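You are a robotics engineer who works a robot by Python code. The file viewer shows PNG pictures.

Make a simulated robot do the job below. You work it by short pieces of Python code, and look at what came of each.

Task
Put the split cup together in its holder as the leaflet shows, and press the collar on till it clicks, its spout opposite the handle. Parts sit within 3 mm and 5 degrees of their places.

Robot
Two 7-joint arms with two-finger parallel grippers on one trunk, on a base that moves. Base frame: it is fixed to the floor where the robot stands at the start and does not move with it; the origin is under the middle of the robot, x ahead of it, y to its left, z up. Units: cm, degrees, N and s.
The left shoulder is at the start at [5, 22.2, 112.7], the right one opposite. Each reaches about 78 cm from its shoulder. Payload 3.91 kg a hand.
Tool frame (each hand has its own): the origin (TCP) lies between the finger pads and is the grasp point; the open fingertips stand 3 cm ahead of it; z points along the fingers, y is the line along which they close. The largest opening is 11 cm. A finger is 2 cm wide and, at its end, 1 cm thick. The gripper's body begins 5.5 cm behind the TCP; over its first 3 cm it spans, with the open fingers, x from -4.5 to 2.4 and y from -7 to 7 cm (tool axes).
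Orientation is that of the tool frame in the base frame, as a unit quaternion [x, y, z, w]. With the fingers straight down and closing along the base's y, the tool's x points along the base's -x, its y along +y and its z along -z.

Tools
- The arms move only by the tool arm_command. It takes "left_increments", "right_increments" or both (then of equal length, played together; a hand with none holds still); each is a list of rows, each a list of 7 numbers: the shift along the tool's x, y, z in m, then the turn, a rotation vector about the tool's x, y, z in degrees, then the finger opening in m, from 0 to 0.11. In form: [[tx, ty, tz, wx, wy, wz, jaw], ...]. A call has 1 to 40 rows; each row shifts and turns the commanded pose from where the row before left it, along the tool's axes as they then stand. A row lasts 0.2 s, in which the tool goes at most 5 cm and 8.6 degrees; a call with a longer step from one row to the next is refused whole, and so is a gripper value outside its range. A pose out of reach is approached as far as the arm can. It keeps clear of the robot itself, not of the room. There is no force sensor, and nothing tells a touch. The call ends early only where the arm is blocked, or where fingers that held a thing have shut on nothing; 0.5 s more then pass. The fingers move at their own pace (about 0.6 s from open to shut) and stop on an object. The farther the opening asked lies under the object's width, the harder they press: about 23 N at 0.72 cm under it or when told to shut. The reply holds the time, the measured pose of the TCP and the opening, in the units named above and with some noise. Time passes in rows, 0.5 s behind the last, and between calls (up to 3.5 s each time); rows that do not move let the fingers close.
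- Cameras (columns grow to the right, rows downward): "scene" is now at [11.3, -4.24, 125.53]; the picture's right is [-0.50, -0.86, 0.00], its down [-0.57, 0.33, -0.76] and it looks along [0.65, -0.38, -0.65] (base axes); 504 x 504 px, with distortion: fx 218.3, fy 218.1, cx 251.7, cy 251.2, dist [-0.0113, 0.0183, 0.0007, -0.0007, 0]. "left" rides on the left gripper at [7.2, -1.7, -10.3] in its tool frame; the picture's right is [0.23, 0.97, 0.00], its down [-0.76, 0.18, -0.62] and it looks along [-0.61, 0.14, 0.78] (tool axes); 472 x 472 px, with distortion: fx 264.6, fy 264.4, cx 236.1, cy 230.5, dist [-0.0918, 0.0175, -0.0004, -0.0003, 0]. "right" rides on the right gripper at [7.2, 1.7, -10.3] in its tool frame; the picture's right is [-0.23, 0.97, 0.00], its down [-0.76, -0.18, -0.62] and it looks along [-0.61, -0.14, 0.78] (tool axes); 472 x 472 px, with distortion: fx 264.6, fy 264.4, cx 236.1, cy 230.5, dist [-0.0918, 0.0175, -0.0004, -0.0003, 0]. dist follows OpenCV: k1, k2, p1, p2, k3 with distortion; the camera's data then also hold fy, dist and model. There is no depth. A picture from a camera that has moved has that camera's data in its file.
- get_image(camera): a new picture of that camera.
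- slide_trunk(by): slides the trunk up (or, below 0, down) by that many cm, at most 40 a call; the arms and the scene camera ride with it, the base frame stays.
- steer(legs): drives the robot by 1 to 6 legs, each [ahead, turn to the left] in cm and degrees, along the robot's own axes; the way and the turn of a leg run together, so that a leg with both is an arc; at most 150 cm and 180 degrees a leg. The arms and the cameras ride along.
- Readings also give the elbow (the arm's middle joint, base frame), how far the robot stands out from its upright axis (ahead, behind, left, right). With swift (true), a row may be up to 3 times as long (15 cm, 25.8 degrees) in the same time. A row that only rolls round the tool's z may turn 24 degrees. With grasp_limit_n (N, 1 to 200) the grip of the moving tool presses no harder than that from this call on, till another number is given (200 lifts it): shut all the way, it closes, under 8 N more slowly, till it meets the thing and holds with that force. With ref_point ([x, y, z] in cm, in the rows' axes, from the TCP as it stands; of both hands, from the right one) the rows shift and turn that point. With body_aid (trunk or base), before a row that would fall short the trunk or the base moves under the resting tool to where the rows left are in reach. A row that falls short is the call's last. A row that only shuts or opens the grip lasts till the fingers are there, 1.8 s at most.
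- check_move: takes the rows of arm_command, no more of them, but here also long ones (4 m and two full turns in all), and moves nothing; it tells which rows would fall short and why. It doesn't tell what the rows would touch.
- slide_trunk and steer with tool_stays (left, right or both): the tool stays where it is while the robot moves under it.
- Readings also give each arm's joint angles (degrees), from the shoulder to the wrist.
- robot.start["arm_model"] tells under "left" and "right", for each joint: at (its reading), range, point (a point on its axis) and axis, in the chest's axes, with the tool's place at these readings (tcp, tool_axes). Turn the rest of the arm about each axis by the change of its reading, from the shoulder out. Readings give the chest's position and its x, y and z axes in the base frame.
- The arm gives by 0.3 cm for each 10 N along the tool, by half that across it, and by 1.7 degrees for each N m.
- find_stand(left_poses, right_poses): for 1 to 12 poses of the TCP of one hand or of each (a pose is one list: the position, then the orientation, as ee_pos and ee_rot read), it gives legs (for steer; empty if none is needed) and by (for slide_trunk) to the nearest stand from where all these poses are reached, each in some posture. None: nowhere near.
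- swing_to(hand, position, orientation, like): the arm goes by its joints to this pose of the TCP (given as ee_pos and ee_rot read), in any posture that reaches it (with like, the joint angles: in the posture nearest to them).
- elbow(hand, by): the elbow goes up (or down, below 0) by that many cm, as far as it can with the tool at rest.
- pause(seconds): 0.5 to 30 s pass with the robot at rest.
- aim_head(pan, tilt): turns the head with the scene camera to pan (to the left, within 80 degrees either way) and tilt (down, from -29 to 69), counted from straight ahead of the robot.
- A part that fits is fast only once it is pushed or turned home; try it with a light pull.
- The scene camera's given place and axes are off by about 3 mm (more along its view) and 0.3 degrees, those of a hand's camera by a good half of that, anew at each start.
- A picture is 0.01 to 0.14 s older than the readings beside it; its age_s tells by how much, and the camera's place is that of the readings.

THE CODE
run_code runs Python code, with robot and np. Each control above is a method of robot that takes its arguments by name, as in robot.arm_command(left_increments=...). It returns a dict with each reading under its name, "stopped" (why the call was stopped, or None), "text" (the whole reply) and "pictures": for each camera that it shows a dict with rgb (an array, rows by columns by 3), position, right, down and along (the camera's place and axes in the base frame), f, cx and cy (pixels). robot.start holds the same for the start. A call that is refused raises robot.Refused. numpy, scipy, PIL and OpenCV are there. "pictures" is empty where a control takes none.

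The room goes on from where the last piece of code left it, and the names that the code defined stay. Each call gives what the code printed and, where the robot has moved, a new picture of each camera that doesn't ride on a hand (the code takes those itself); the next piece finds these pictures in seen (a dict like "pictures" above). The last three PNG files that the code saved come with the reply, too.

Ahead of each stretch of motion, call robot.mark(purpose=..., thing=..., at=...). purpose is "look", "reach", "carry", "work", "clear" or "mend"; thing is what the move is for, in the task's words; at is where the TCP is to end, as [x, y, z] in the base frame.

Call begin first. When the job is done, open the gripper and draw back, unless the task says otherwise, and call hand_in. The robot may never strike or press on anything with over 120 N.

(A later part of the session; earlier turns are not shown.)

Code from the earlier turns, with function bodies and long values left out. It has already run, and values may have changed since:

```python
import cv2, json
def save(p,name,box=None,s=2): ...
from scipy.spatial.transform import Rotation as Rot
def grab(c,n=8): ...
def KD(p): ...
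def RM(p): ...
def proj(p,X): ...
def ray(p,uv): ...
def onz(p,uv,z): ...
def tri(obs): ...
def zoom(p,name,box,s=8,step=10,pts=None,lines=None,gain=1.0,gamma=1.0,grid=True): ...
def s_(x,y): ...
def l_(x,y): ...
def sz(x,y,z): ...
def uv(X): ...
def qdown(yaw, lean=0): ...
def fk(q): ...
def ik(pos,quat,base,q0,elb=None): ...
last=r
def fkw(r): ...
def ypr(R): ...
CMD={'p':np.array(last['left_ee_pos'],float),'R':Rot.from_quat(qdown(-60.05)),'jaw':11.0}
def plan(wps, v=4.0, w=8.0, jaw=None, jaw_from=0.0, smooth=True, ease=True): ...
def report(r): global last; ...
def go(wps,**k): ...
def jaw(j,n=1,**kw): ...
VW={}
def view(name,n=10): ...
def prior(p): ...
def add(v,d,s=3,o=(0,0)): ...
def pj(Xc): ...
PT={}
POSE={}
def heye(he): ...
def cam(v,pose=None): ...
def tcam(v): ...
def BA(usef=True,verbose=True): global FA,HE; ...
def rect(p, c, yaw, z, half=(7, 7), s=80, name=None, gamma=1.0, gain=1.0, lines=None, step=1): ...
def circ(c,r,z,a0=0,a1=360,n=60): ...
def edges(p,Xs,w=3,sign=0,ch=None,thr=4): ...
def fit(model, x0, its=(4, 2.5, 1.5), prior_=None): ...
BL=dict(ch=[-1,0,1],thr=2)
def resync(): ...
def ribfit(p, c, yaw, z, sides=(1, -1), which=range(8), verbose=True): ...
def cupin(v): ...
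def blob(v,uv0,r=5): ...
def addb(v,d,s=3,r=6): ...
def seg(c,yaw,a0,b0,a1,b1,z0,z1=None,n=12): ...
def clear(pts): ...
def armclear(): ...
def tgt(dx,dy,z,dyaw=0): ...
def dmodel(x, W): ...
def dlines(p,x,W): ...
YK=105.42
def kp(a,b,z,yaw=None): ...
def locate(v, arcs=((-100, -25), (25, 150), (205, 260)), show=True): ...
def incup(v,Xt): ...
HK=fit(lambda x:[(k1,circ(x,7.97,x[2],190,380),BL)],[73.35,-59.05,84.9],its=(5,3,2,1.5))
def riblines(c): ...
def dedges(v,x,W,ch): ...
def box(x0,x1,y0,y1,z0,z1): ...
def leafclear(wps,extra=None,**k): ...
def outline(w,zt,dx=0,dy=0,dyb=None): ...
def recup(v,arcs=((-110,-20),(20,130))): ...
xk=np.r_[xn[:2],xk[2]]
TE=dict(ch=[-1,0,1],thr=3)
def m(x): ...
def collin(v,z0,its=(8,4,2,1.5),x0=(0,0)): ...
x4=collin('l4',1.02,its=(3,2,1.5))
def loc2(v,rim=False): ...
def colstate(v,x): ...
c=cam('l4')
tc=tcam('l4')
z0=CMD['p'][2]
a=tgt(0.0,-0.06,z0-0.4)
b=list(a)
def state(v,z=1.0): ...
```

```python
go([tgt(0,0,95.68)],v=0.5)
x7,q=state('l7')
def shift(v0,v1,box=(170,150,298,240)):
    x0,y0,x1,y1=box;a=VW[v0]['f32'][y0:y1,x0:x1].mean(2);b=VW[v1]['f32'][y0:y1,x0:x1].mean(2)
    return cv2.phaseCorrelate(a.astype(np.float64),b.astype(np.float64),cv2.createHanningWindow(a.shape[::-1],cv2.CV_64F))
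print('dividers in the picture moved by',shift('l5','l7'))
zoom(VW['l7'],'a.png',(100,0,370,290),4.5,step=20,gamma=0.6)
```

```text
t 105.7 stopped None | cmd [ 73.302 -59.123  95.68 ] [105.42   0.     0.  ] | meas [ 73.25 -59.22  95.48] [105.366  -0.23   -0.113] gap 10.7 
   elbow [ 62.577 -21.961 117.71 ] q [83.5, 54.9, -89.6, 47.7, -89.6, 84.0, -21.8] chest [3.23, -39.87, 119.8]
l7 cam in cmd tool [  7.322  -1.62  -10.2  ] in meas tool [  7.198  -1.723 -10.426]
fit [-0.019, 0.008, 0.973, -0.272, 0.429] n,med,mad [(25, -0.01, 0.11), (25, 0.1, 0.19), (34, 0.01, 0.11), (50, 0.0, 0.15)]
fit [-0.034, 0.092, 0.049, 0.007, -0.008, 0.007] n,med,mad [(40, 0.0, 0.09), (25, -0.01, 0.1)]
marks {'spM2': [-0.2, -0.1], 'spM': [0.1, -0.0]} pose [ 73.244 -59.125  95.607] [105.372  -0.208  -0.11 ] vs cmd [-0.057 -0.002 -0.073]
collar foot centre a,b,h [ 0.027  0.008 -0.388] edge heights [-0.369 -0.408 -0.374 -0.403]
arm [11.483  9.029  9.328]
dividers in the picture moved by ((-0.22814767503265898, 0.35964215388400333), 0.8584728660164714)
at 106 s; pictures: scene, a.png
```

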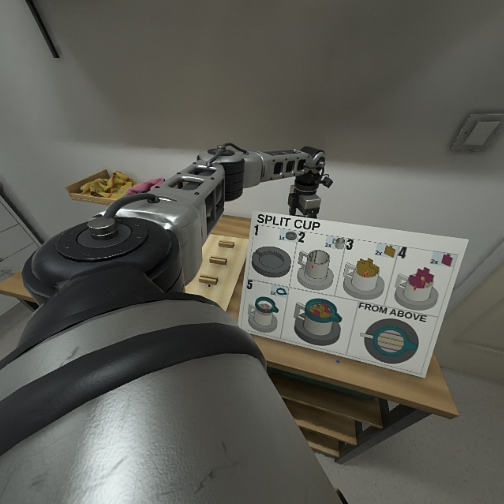

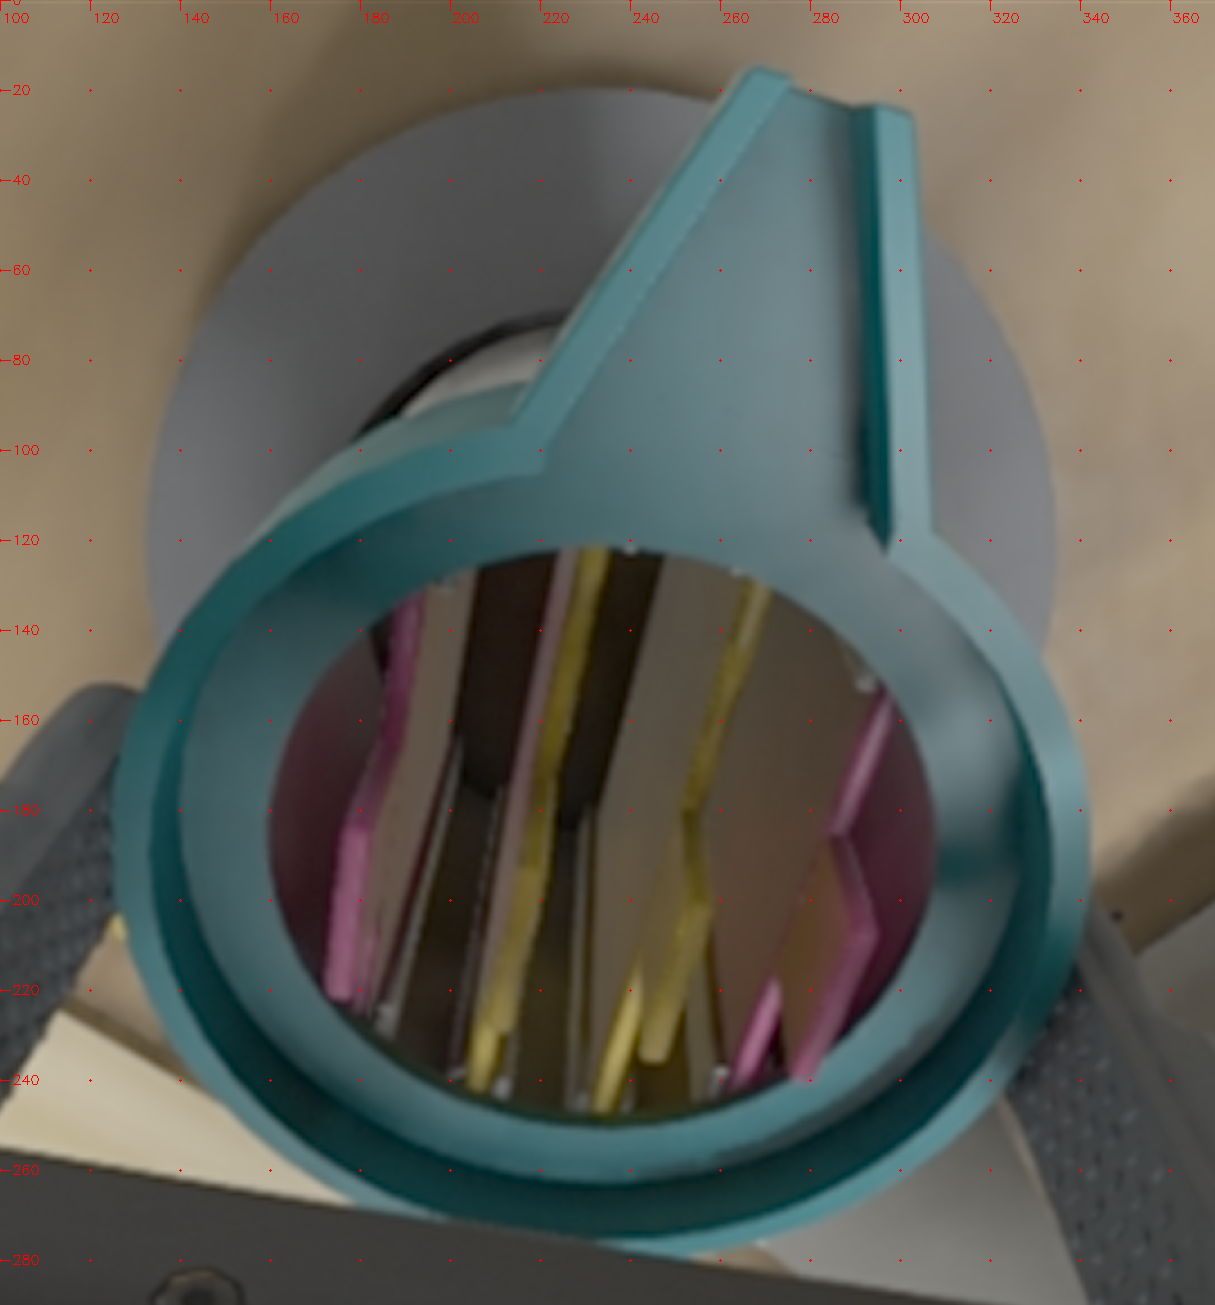

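```python
go([tgt(0,-0.05,95.05)],v=0.35)
x8,q=state('l8')
robot.mark(purpose='clear',thing='collar',at=tgt(0,0,106)[:3])
jaw(11,n=2)
p=view('l9');x9=collin('l9',0.9,its=(6,3,2,1.5))
assert last['left_finger_gap']>10.9
go([tgt(0,0,97.6)],v=0.9) if abs(x9[1])>0.1 else None
go([tgt(0,0,106)],v=2.2)
p=view('f1',14);loc2('f1');c=cam('f1')
def m(x):
    R=Rot.from_euler('xy',x[3:5],degrees=True);f=lambda r,dz,a0,a1,n:R.apply(circ([0,0],r,dz,YK+180+a0,YK+180+a1,n))+x[:3]
    return [(c,f(5.38,0,60,335,80),TE),(c,f(3.97,-1.24,-85,85,50),TE)]
xf=fit(m,[*xk[:2],94.24,0,0],its=(5,3,2,1.5),prior_=lambda x:x[3:5]/2);print('holder',HK)
zoom(p,'a.png',(0,0,472,330),3,step=50,gamma=0.8)
rect(c,xf,YK,xf[2],half=(9,7),s=80,name='b.png',gamma=0.7,lines=[[[-9,0],[-5,0]]])
zoom(p,'c.png',(150,10,320,240),5.5,step=20,gamma=0.7,lines=[proj(c,seg(xf,YK,-1.1,b,1.1,b,xk[2]+2.08,n=2)) for b in (-2.66,-0.885,0.885,2.66)]+[proj(c,seg(HK,105.67,6.5,b,8.8,b,90.3,n=2)) for b in (-0.6,0.6)])
```

```text
t 106.7 stopped None | cmd [ 73.35  -59.109  95.05 ] [105.42   0.     0.  ] | meas [ 73.29 -59.11  95.21] [105.528  -0.277  -0.365] gap 10.7 
   elbow [ 62.141 -22.225 117.61 ] q [83.0, 54.7, -89.6, 47.3, -89.7, 83.4, -21.8] chest [3.13, -39.92, 119.73]
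l8 cam in cmd tool [  7.313  -1.614 -10.39 ] in meas tool [  7.282  -1.723 -10.255]
fit [-0.018, 0.008, 0.97, -0.211, 0.392] n,med,mad [(25, -0.0, 0.1), (25, 0.1, 0.2), (34, -0.0, 0.2), (50, 0.0, 0.1)]
fit [-0.054, 0.032, 0.042, 0.006, 0.003, -0.018] n,med,mad [(40, 0.0, 0.1), (25, 0.01, 0.09)]
marks {'spM2': [-0.2, 0.3], 'spM': [0.1, 0.0]} pose [ 73.256 -59.151  95.222] [105.509  -0.243  -0.292] vs cmd [-0.094 -0.042  0.172]
collar foot centre a,b,h [ 0.001 -0.008 -0.77 ] edge heights [-0.757 -0.783 -0.777 -0.763]
arm [11.277  8.735  9.033]
t 107.5 stopped None | cmd [ 73.35  -59.109  95.05 ] [105.42   0.     0.  ] | meas [ 73.31 -59.17  95.08] [105.596  -0.343   0.117] gap 10.98 
   elbow [ 62.204 -22.342 117.38 ] q [82.8, 54.4, -89.5, 46.5, -89.3, 83.6, -22.4] chest [3.16, -39.94, 119.72]
l9 cam in cmd tool [  7.453  -1.71  -10.17 ] in meas tool [  7.35   -1.721 -10.188]
fit [-0.031, 0.02, 0.858, 0.158, 0.686] n,med,mad [(25, 0.0, 0.1), (25, 0.1, 0.3), (32, 0.01, 0.11), (50, 0.0, 0.1)]
t 109.2 stopped None | cmd [ 73.35  -59.109 106.   ] [105.42   0.     0.  ] | meas [ 73.24 -59.18 105.88] [105.596  -0.343   0.117] gap 10.98 
   elbow [ 62.112 -22.347 121.66 ] q [95.4, 54.5, -87.8, 46.8, -92.1, 97.2, -22.3] chest [3.16, -39.94, 119.72]
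f1 cam in cmd tool [  7.421  -1.667 -10.23 ] in meas tool [  7.326  -1.748 -10.398]
fit [-0.042, 0.119, 0.053, 0.008, 0.001, -0.005] n,med,mad [(40, -0.0, 0.1), (25, -0.01, 0.01)]
marks {'spM2': [-0.1, 0.1], 'spM': [0.0, -0.0]} pose [ 73.253 -59.152 105.995] [105.466  -0.264   0.17 ] vs cmd [-0.097 -0.043 -0.005]
fit [73.23, -59.112, 94.221, -0.133, -0.217] n,med,mad [(80, 0.01, 0.1), (50, -0.15, 0.2)]
holder [ 73.331 -59.103  84.915]
at 109 s; pictures: scene, a.png, b.png, c.png
```

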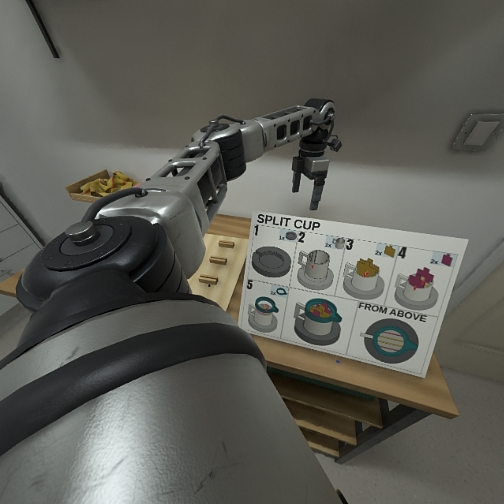

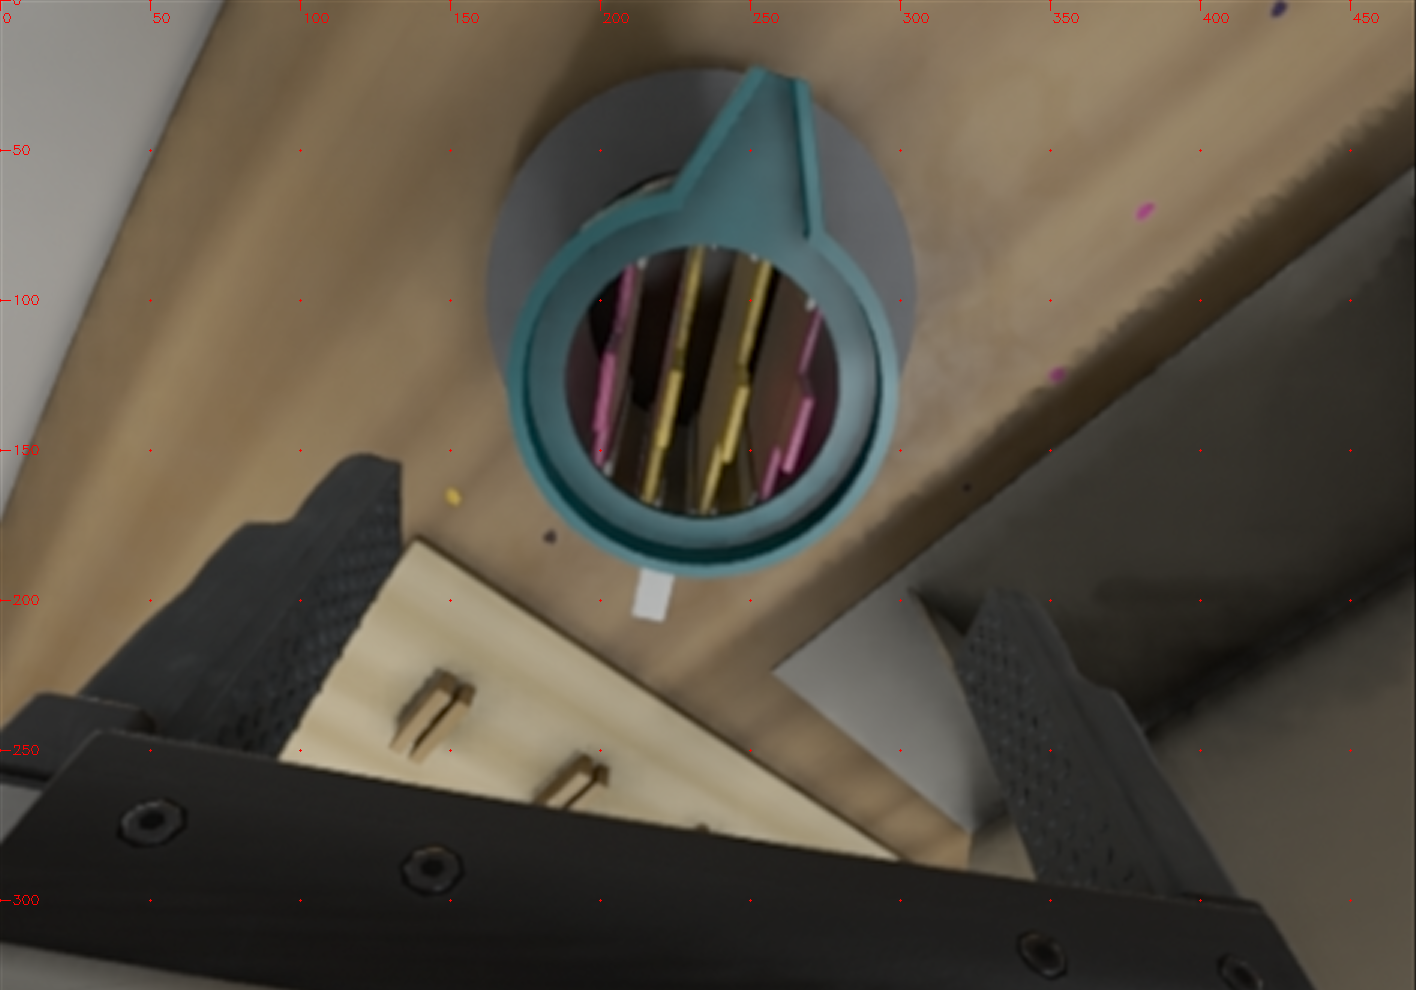

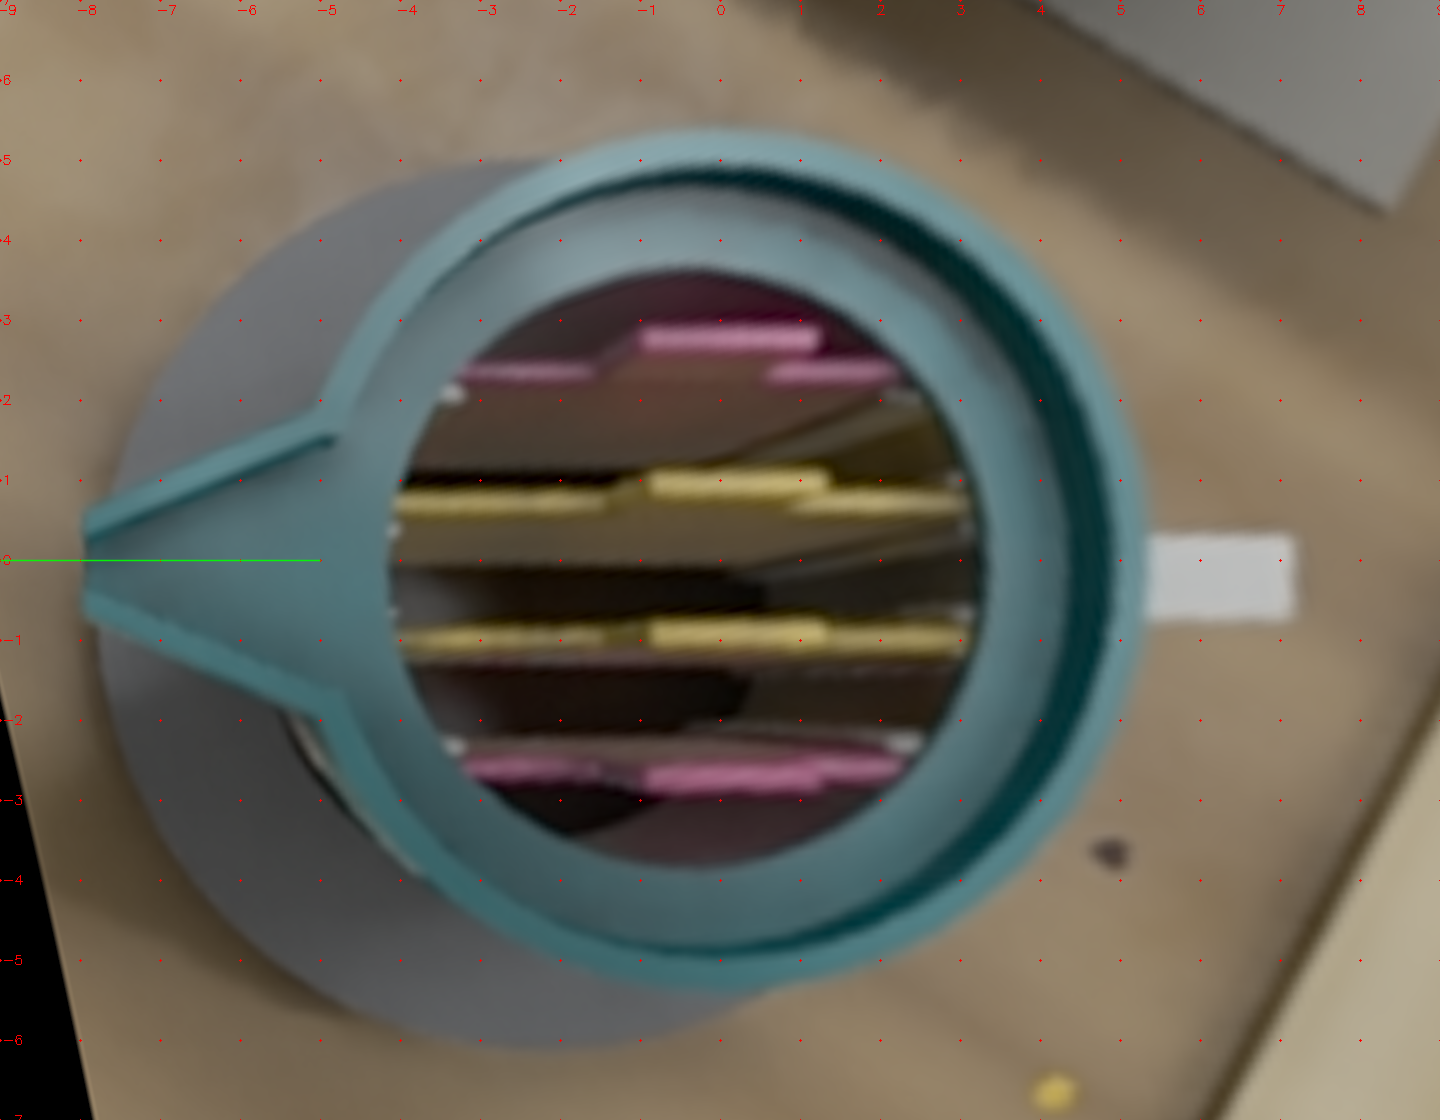

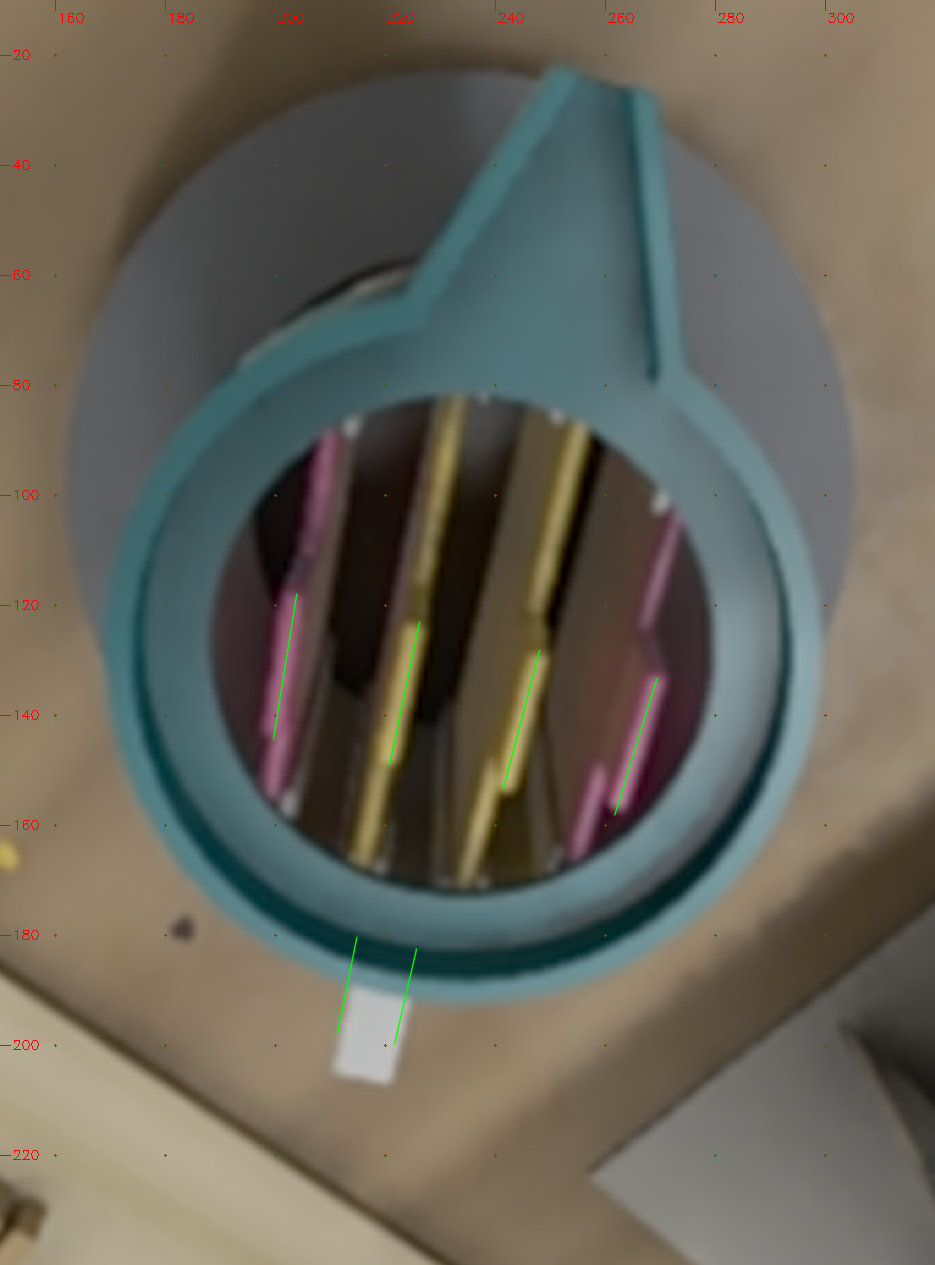

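```python
W=[[71,-53,115,YK]]
cl=leafclear(W,v=4);print(cl);assert min(cl)>4
robot.mark(purpose='clear',thing='split cup',at=W[0][:3])
go(W,v=4)
p=view('f2');zoom(p,'a.png',(0,0,472,330),2.5,step=50,gamma=0.8)
```

```text
[11.0, 11.0, 9.9, 9.8]
t 110.5 stopped None | cmd [ 71. -53. 115.] [105.42   0.     0.  ] | meas [ 70.99 -53.02 115.13] [105.596  -0.343   0.117] gap 10.98 
   elbow [ 60.757 -16.559 123.99 ] q [109.0, 65.3, -88.8, 61.8, -91.7, 110.3, -18.2] chest [3.14, -39.82, 119.66]
f2 cam in cmd tool [  7.301  -1.648 -10.3  ] in meas tool [  7.228  -1.62  -10.217]
at 110 s; pictures: scene, a.png
```

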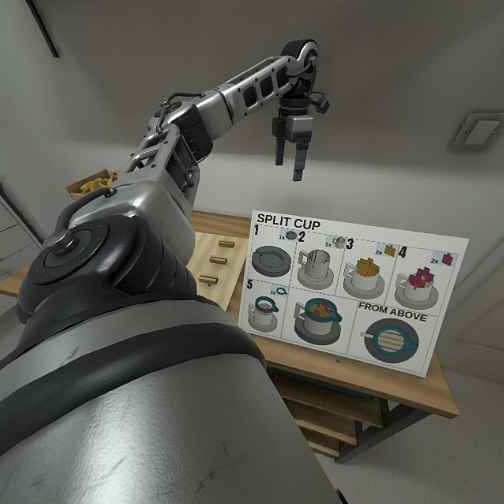

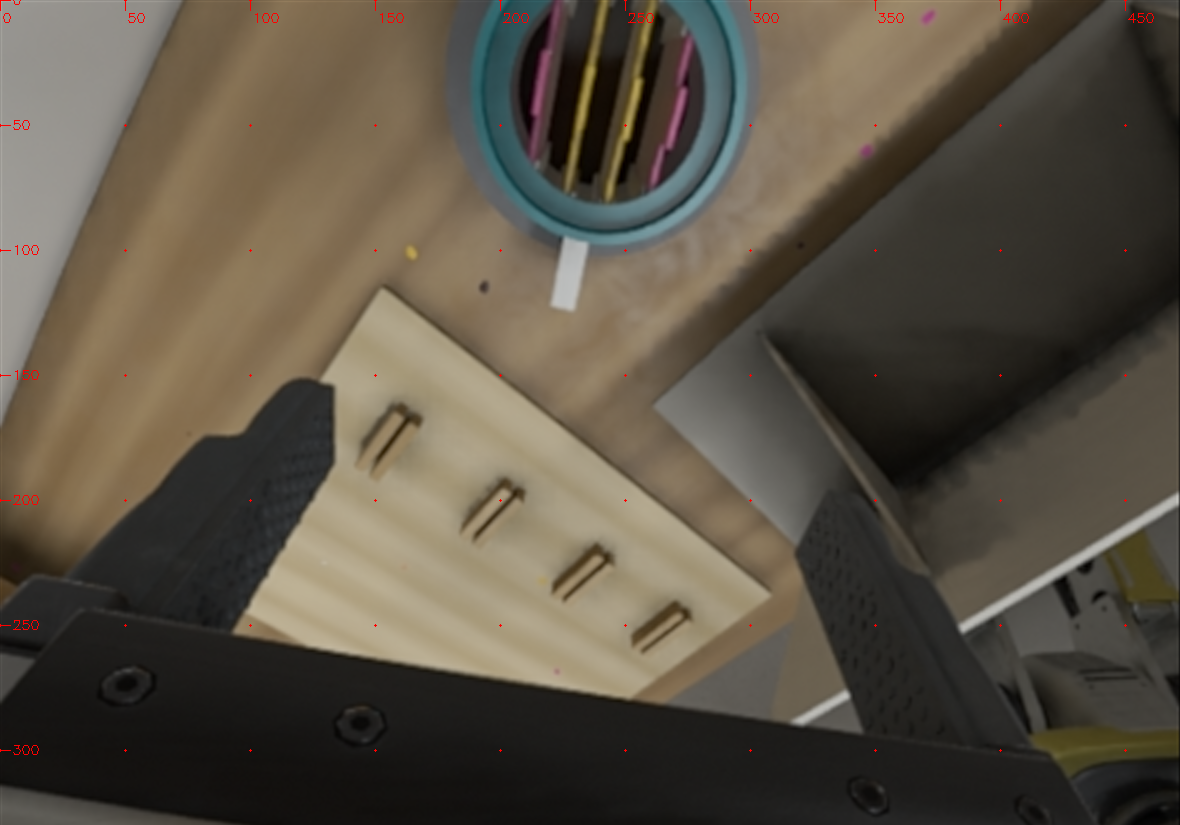

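Request:
hand_in()

```text
Handed in.
```

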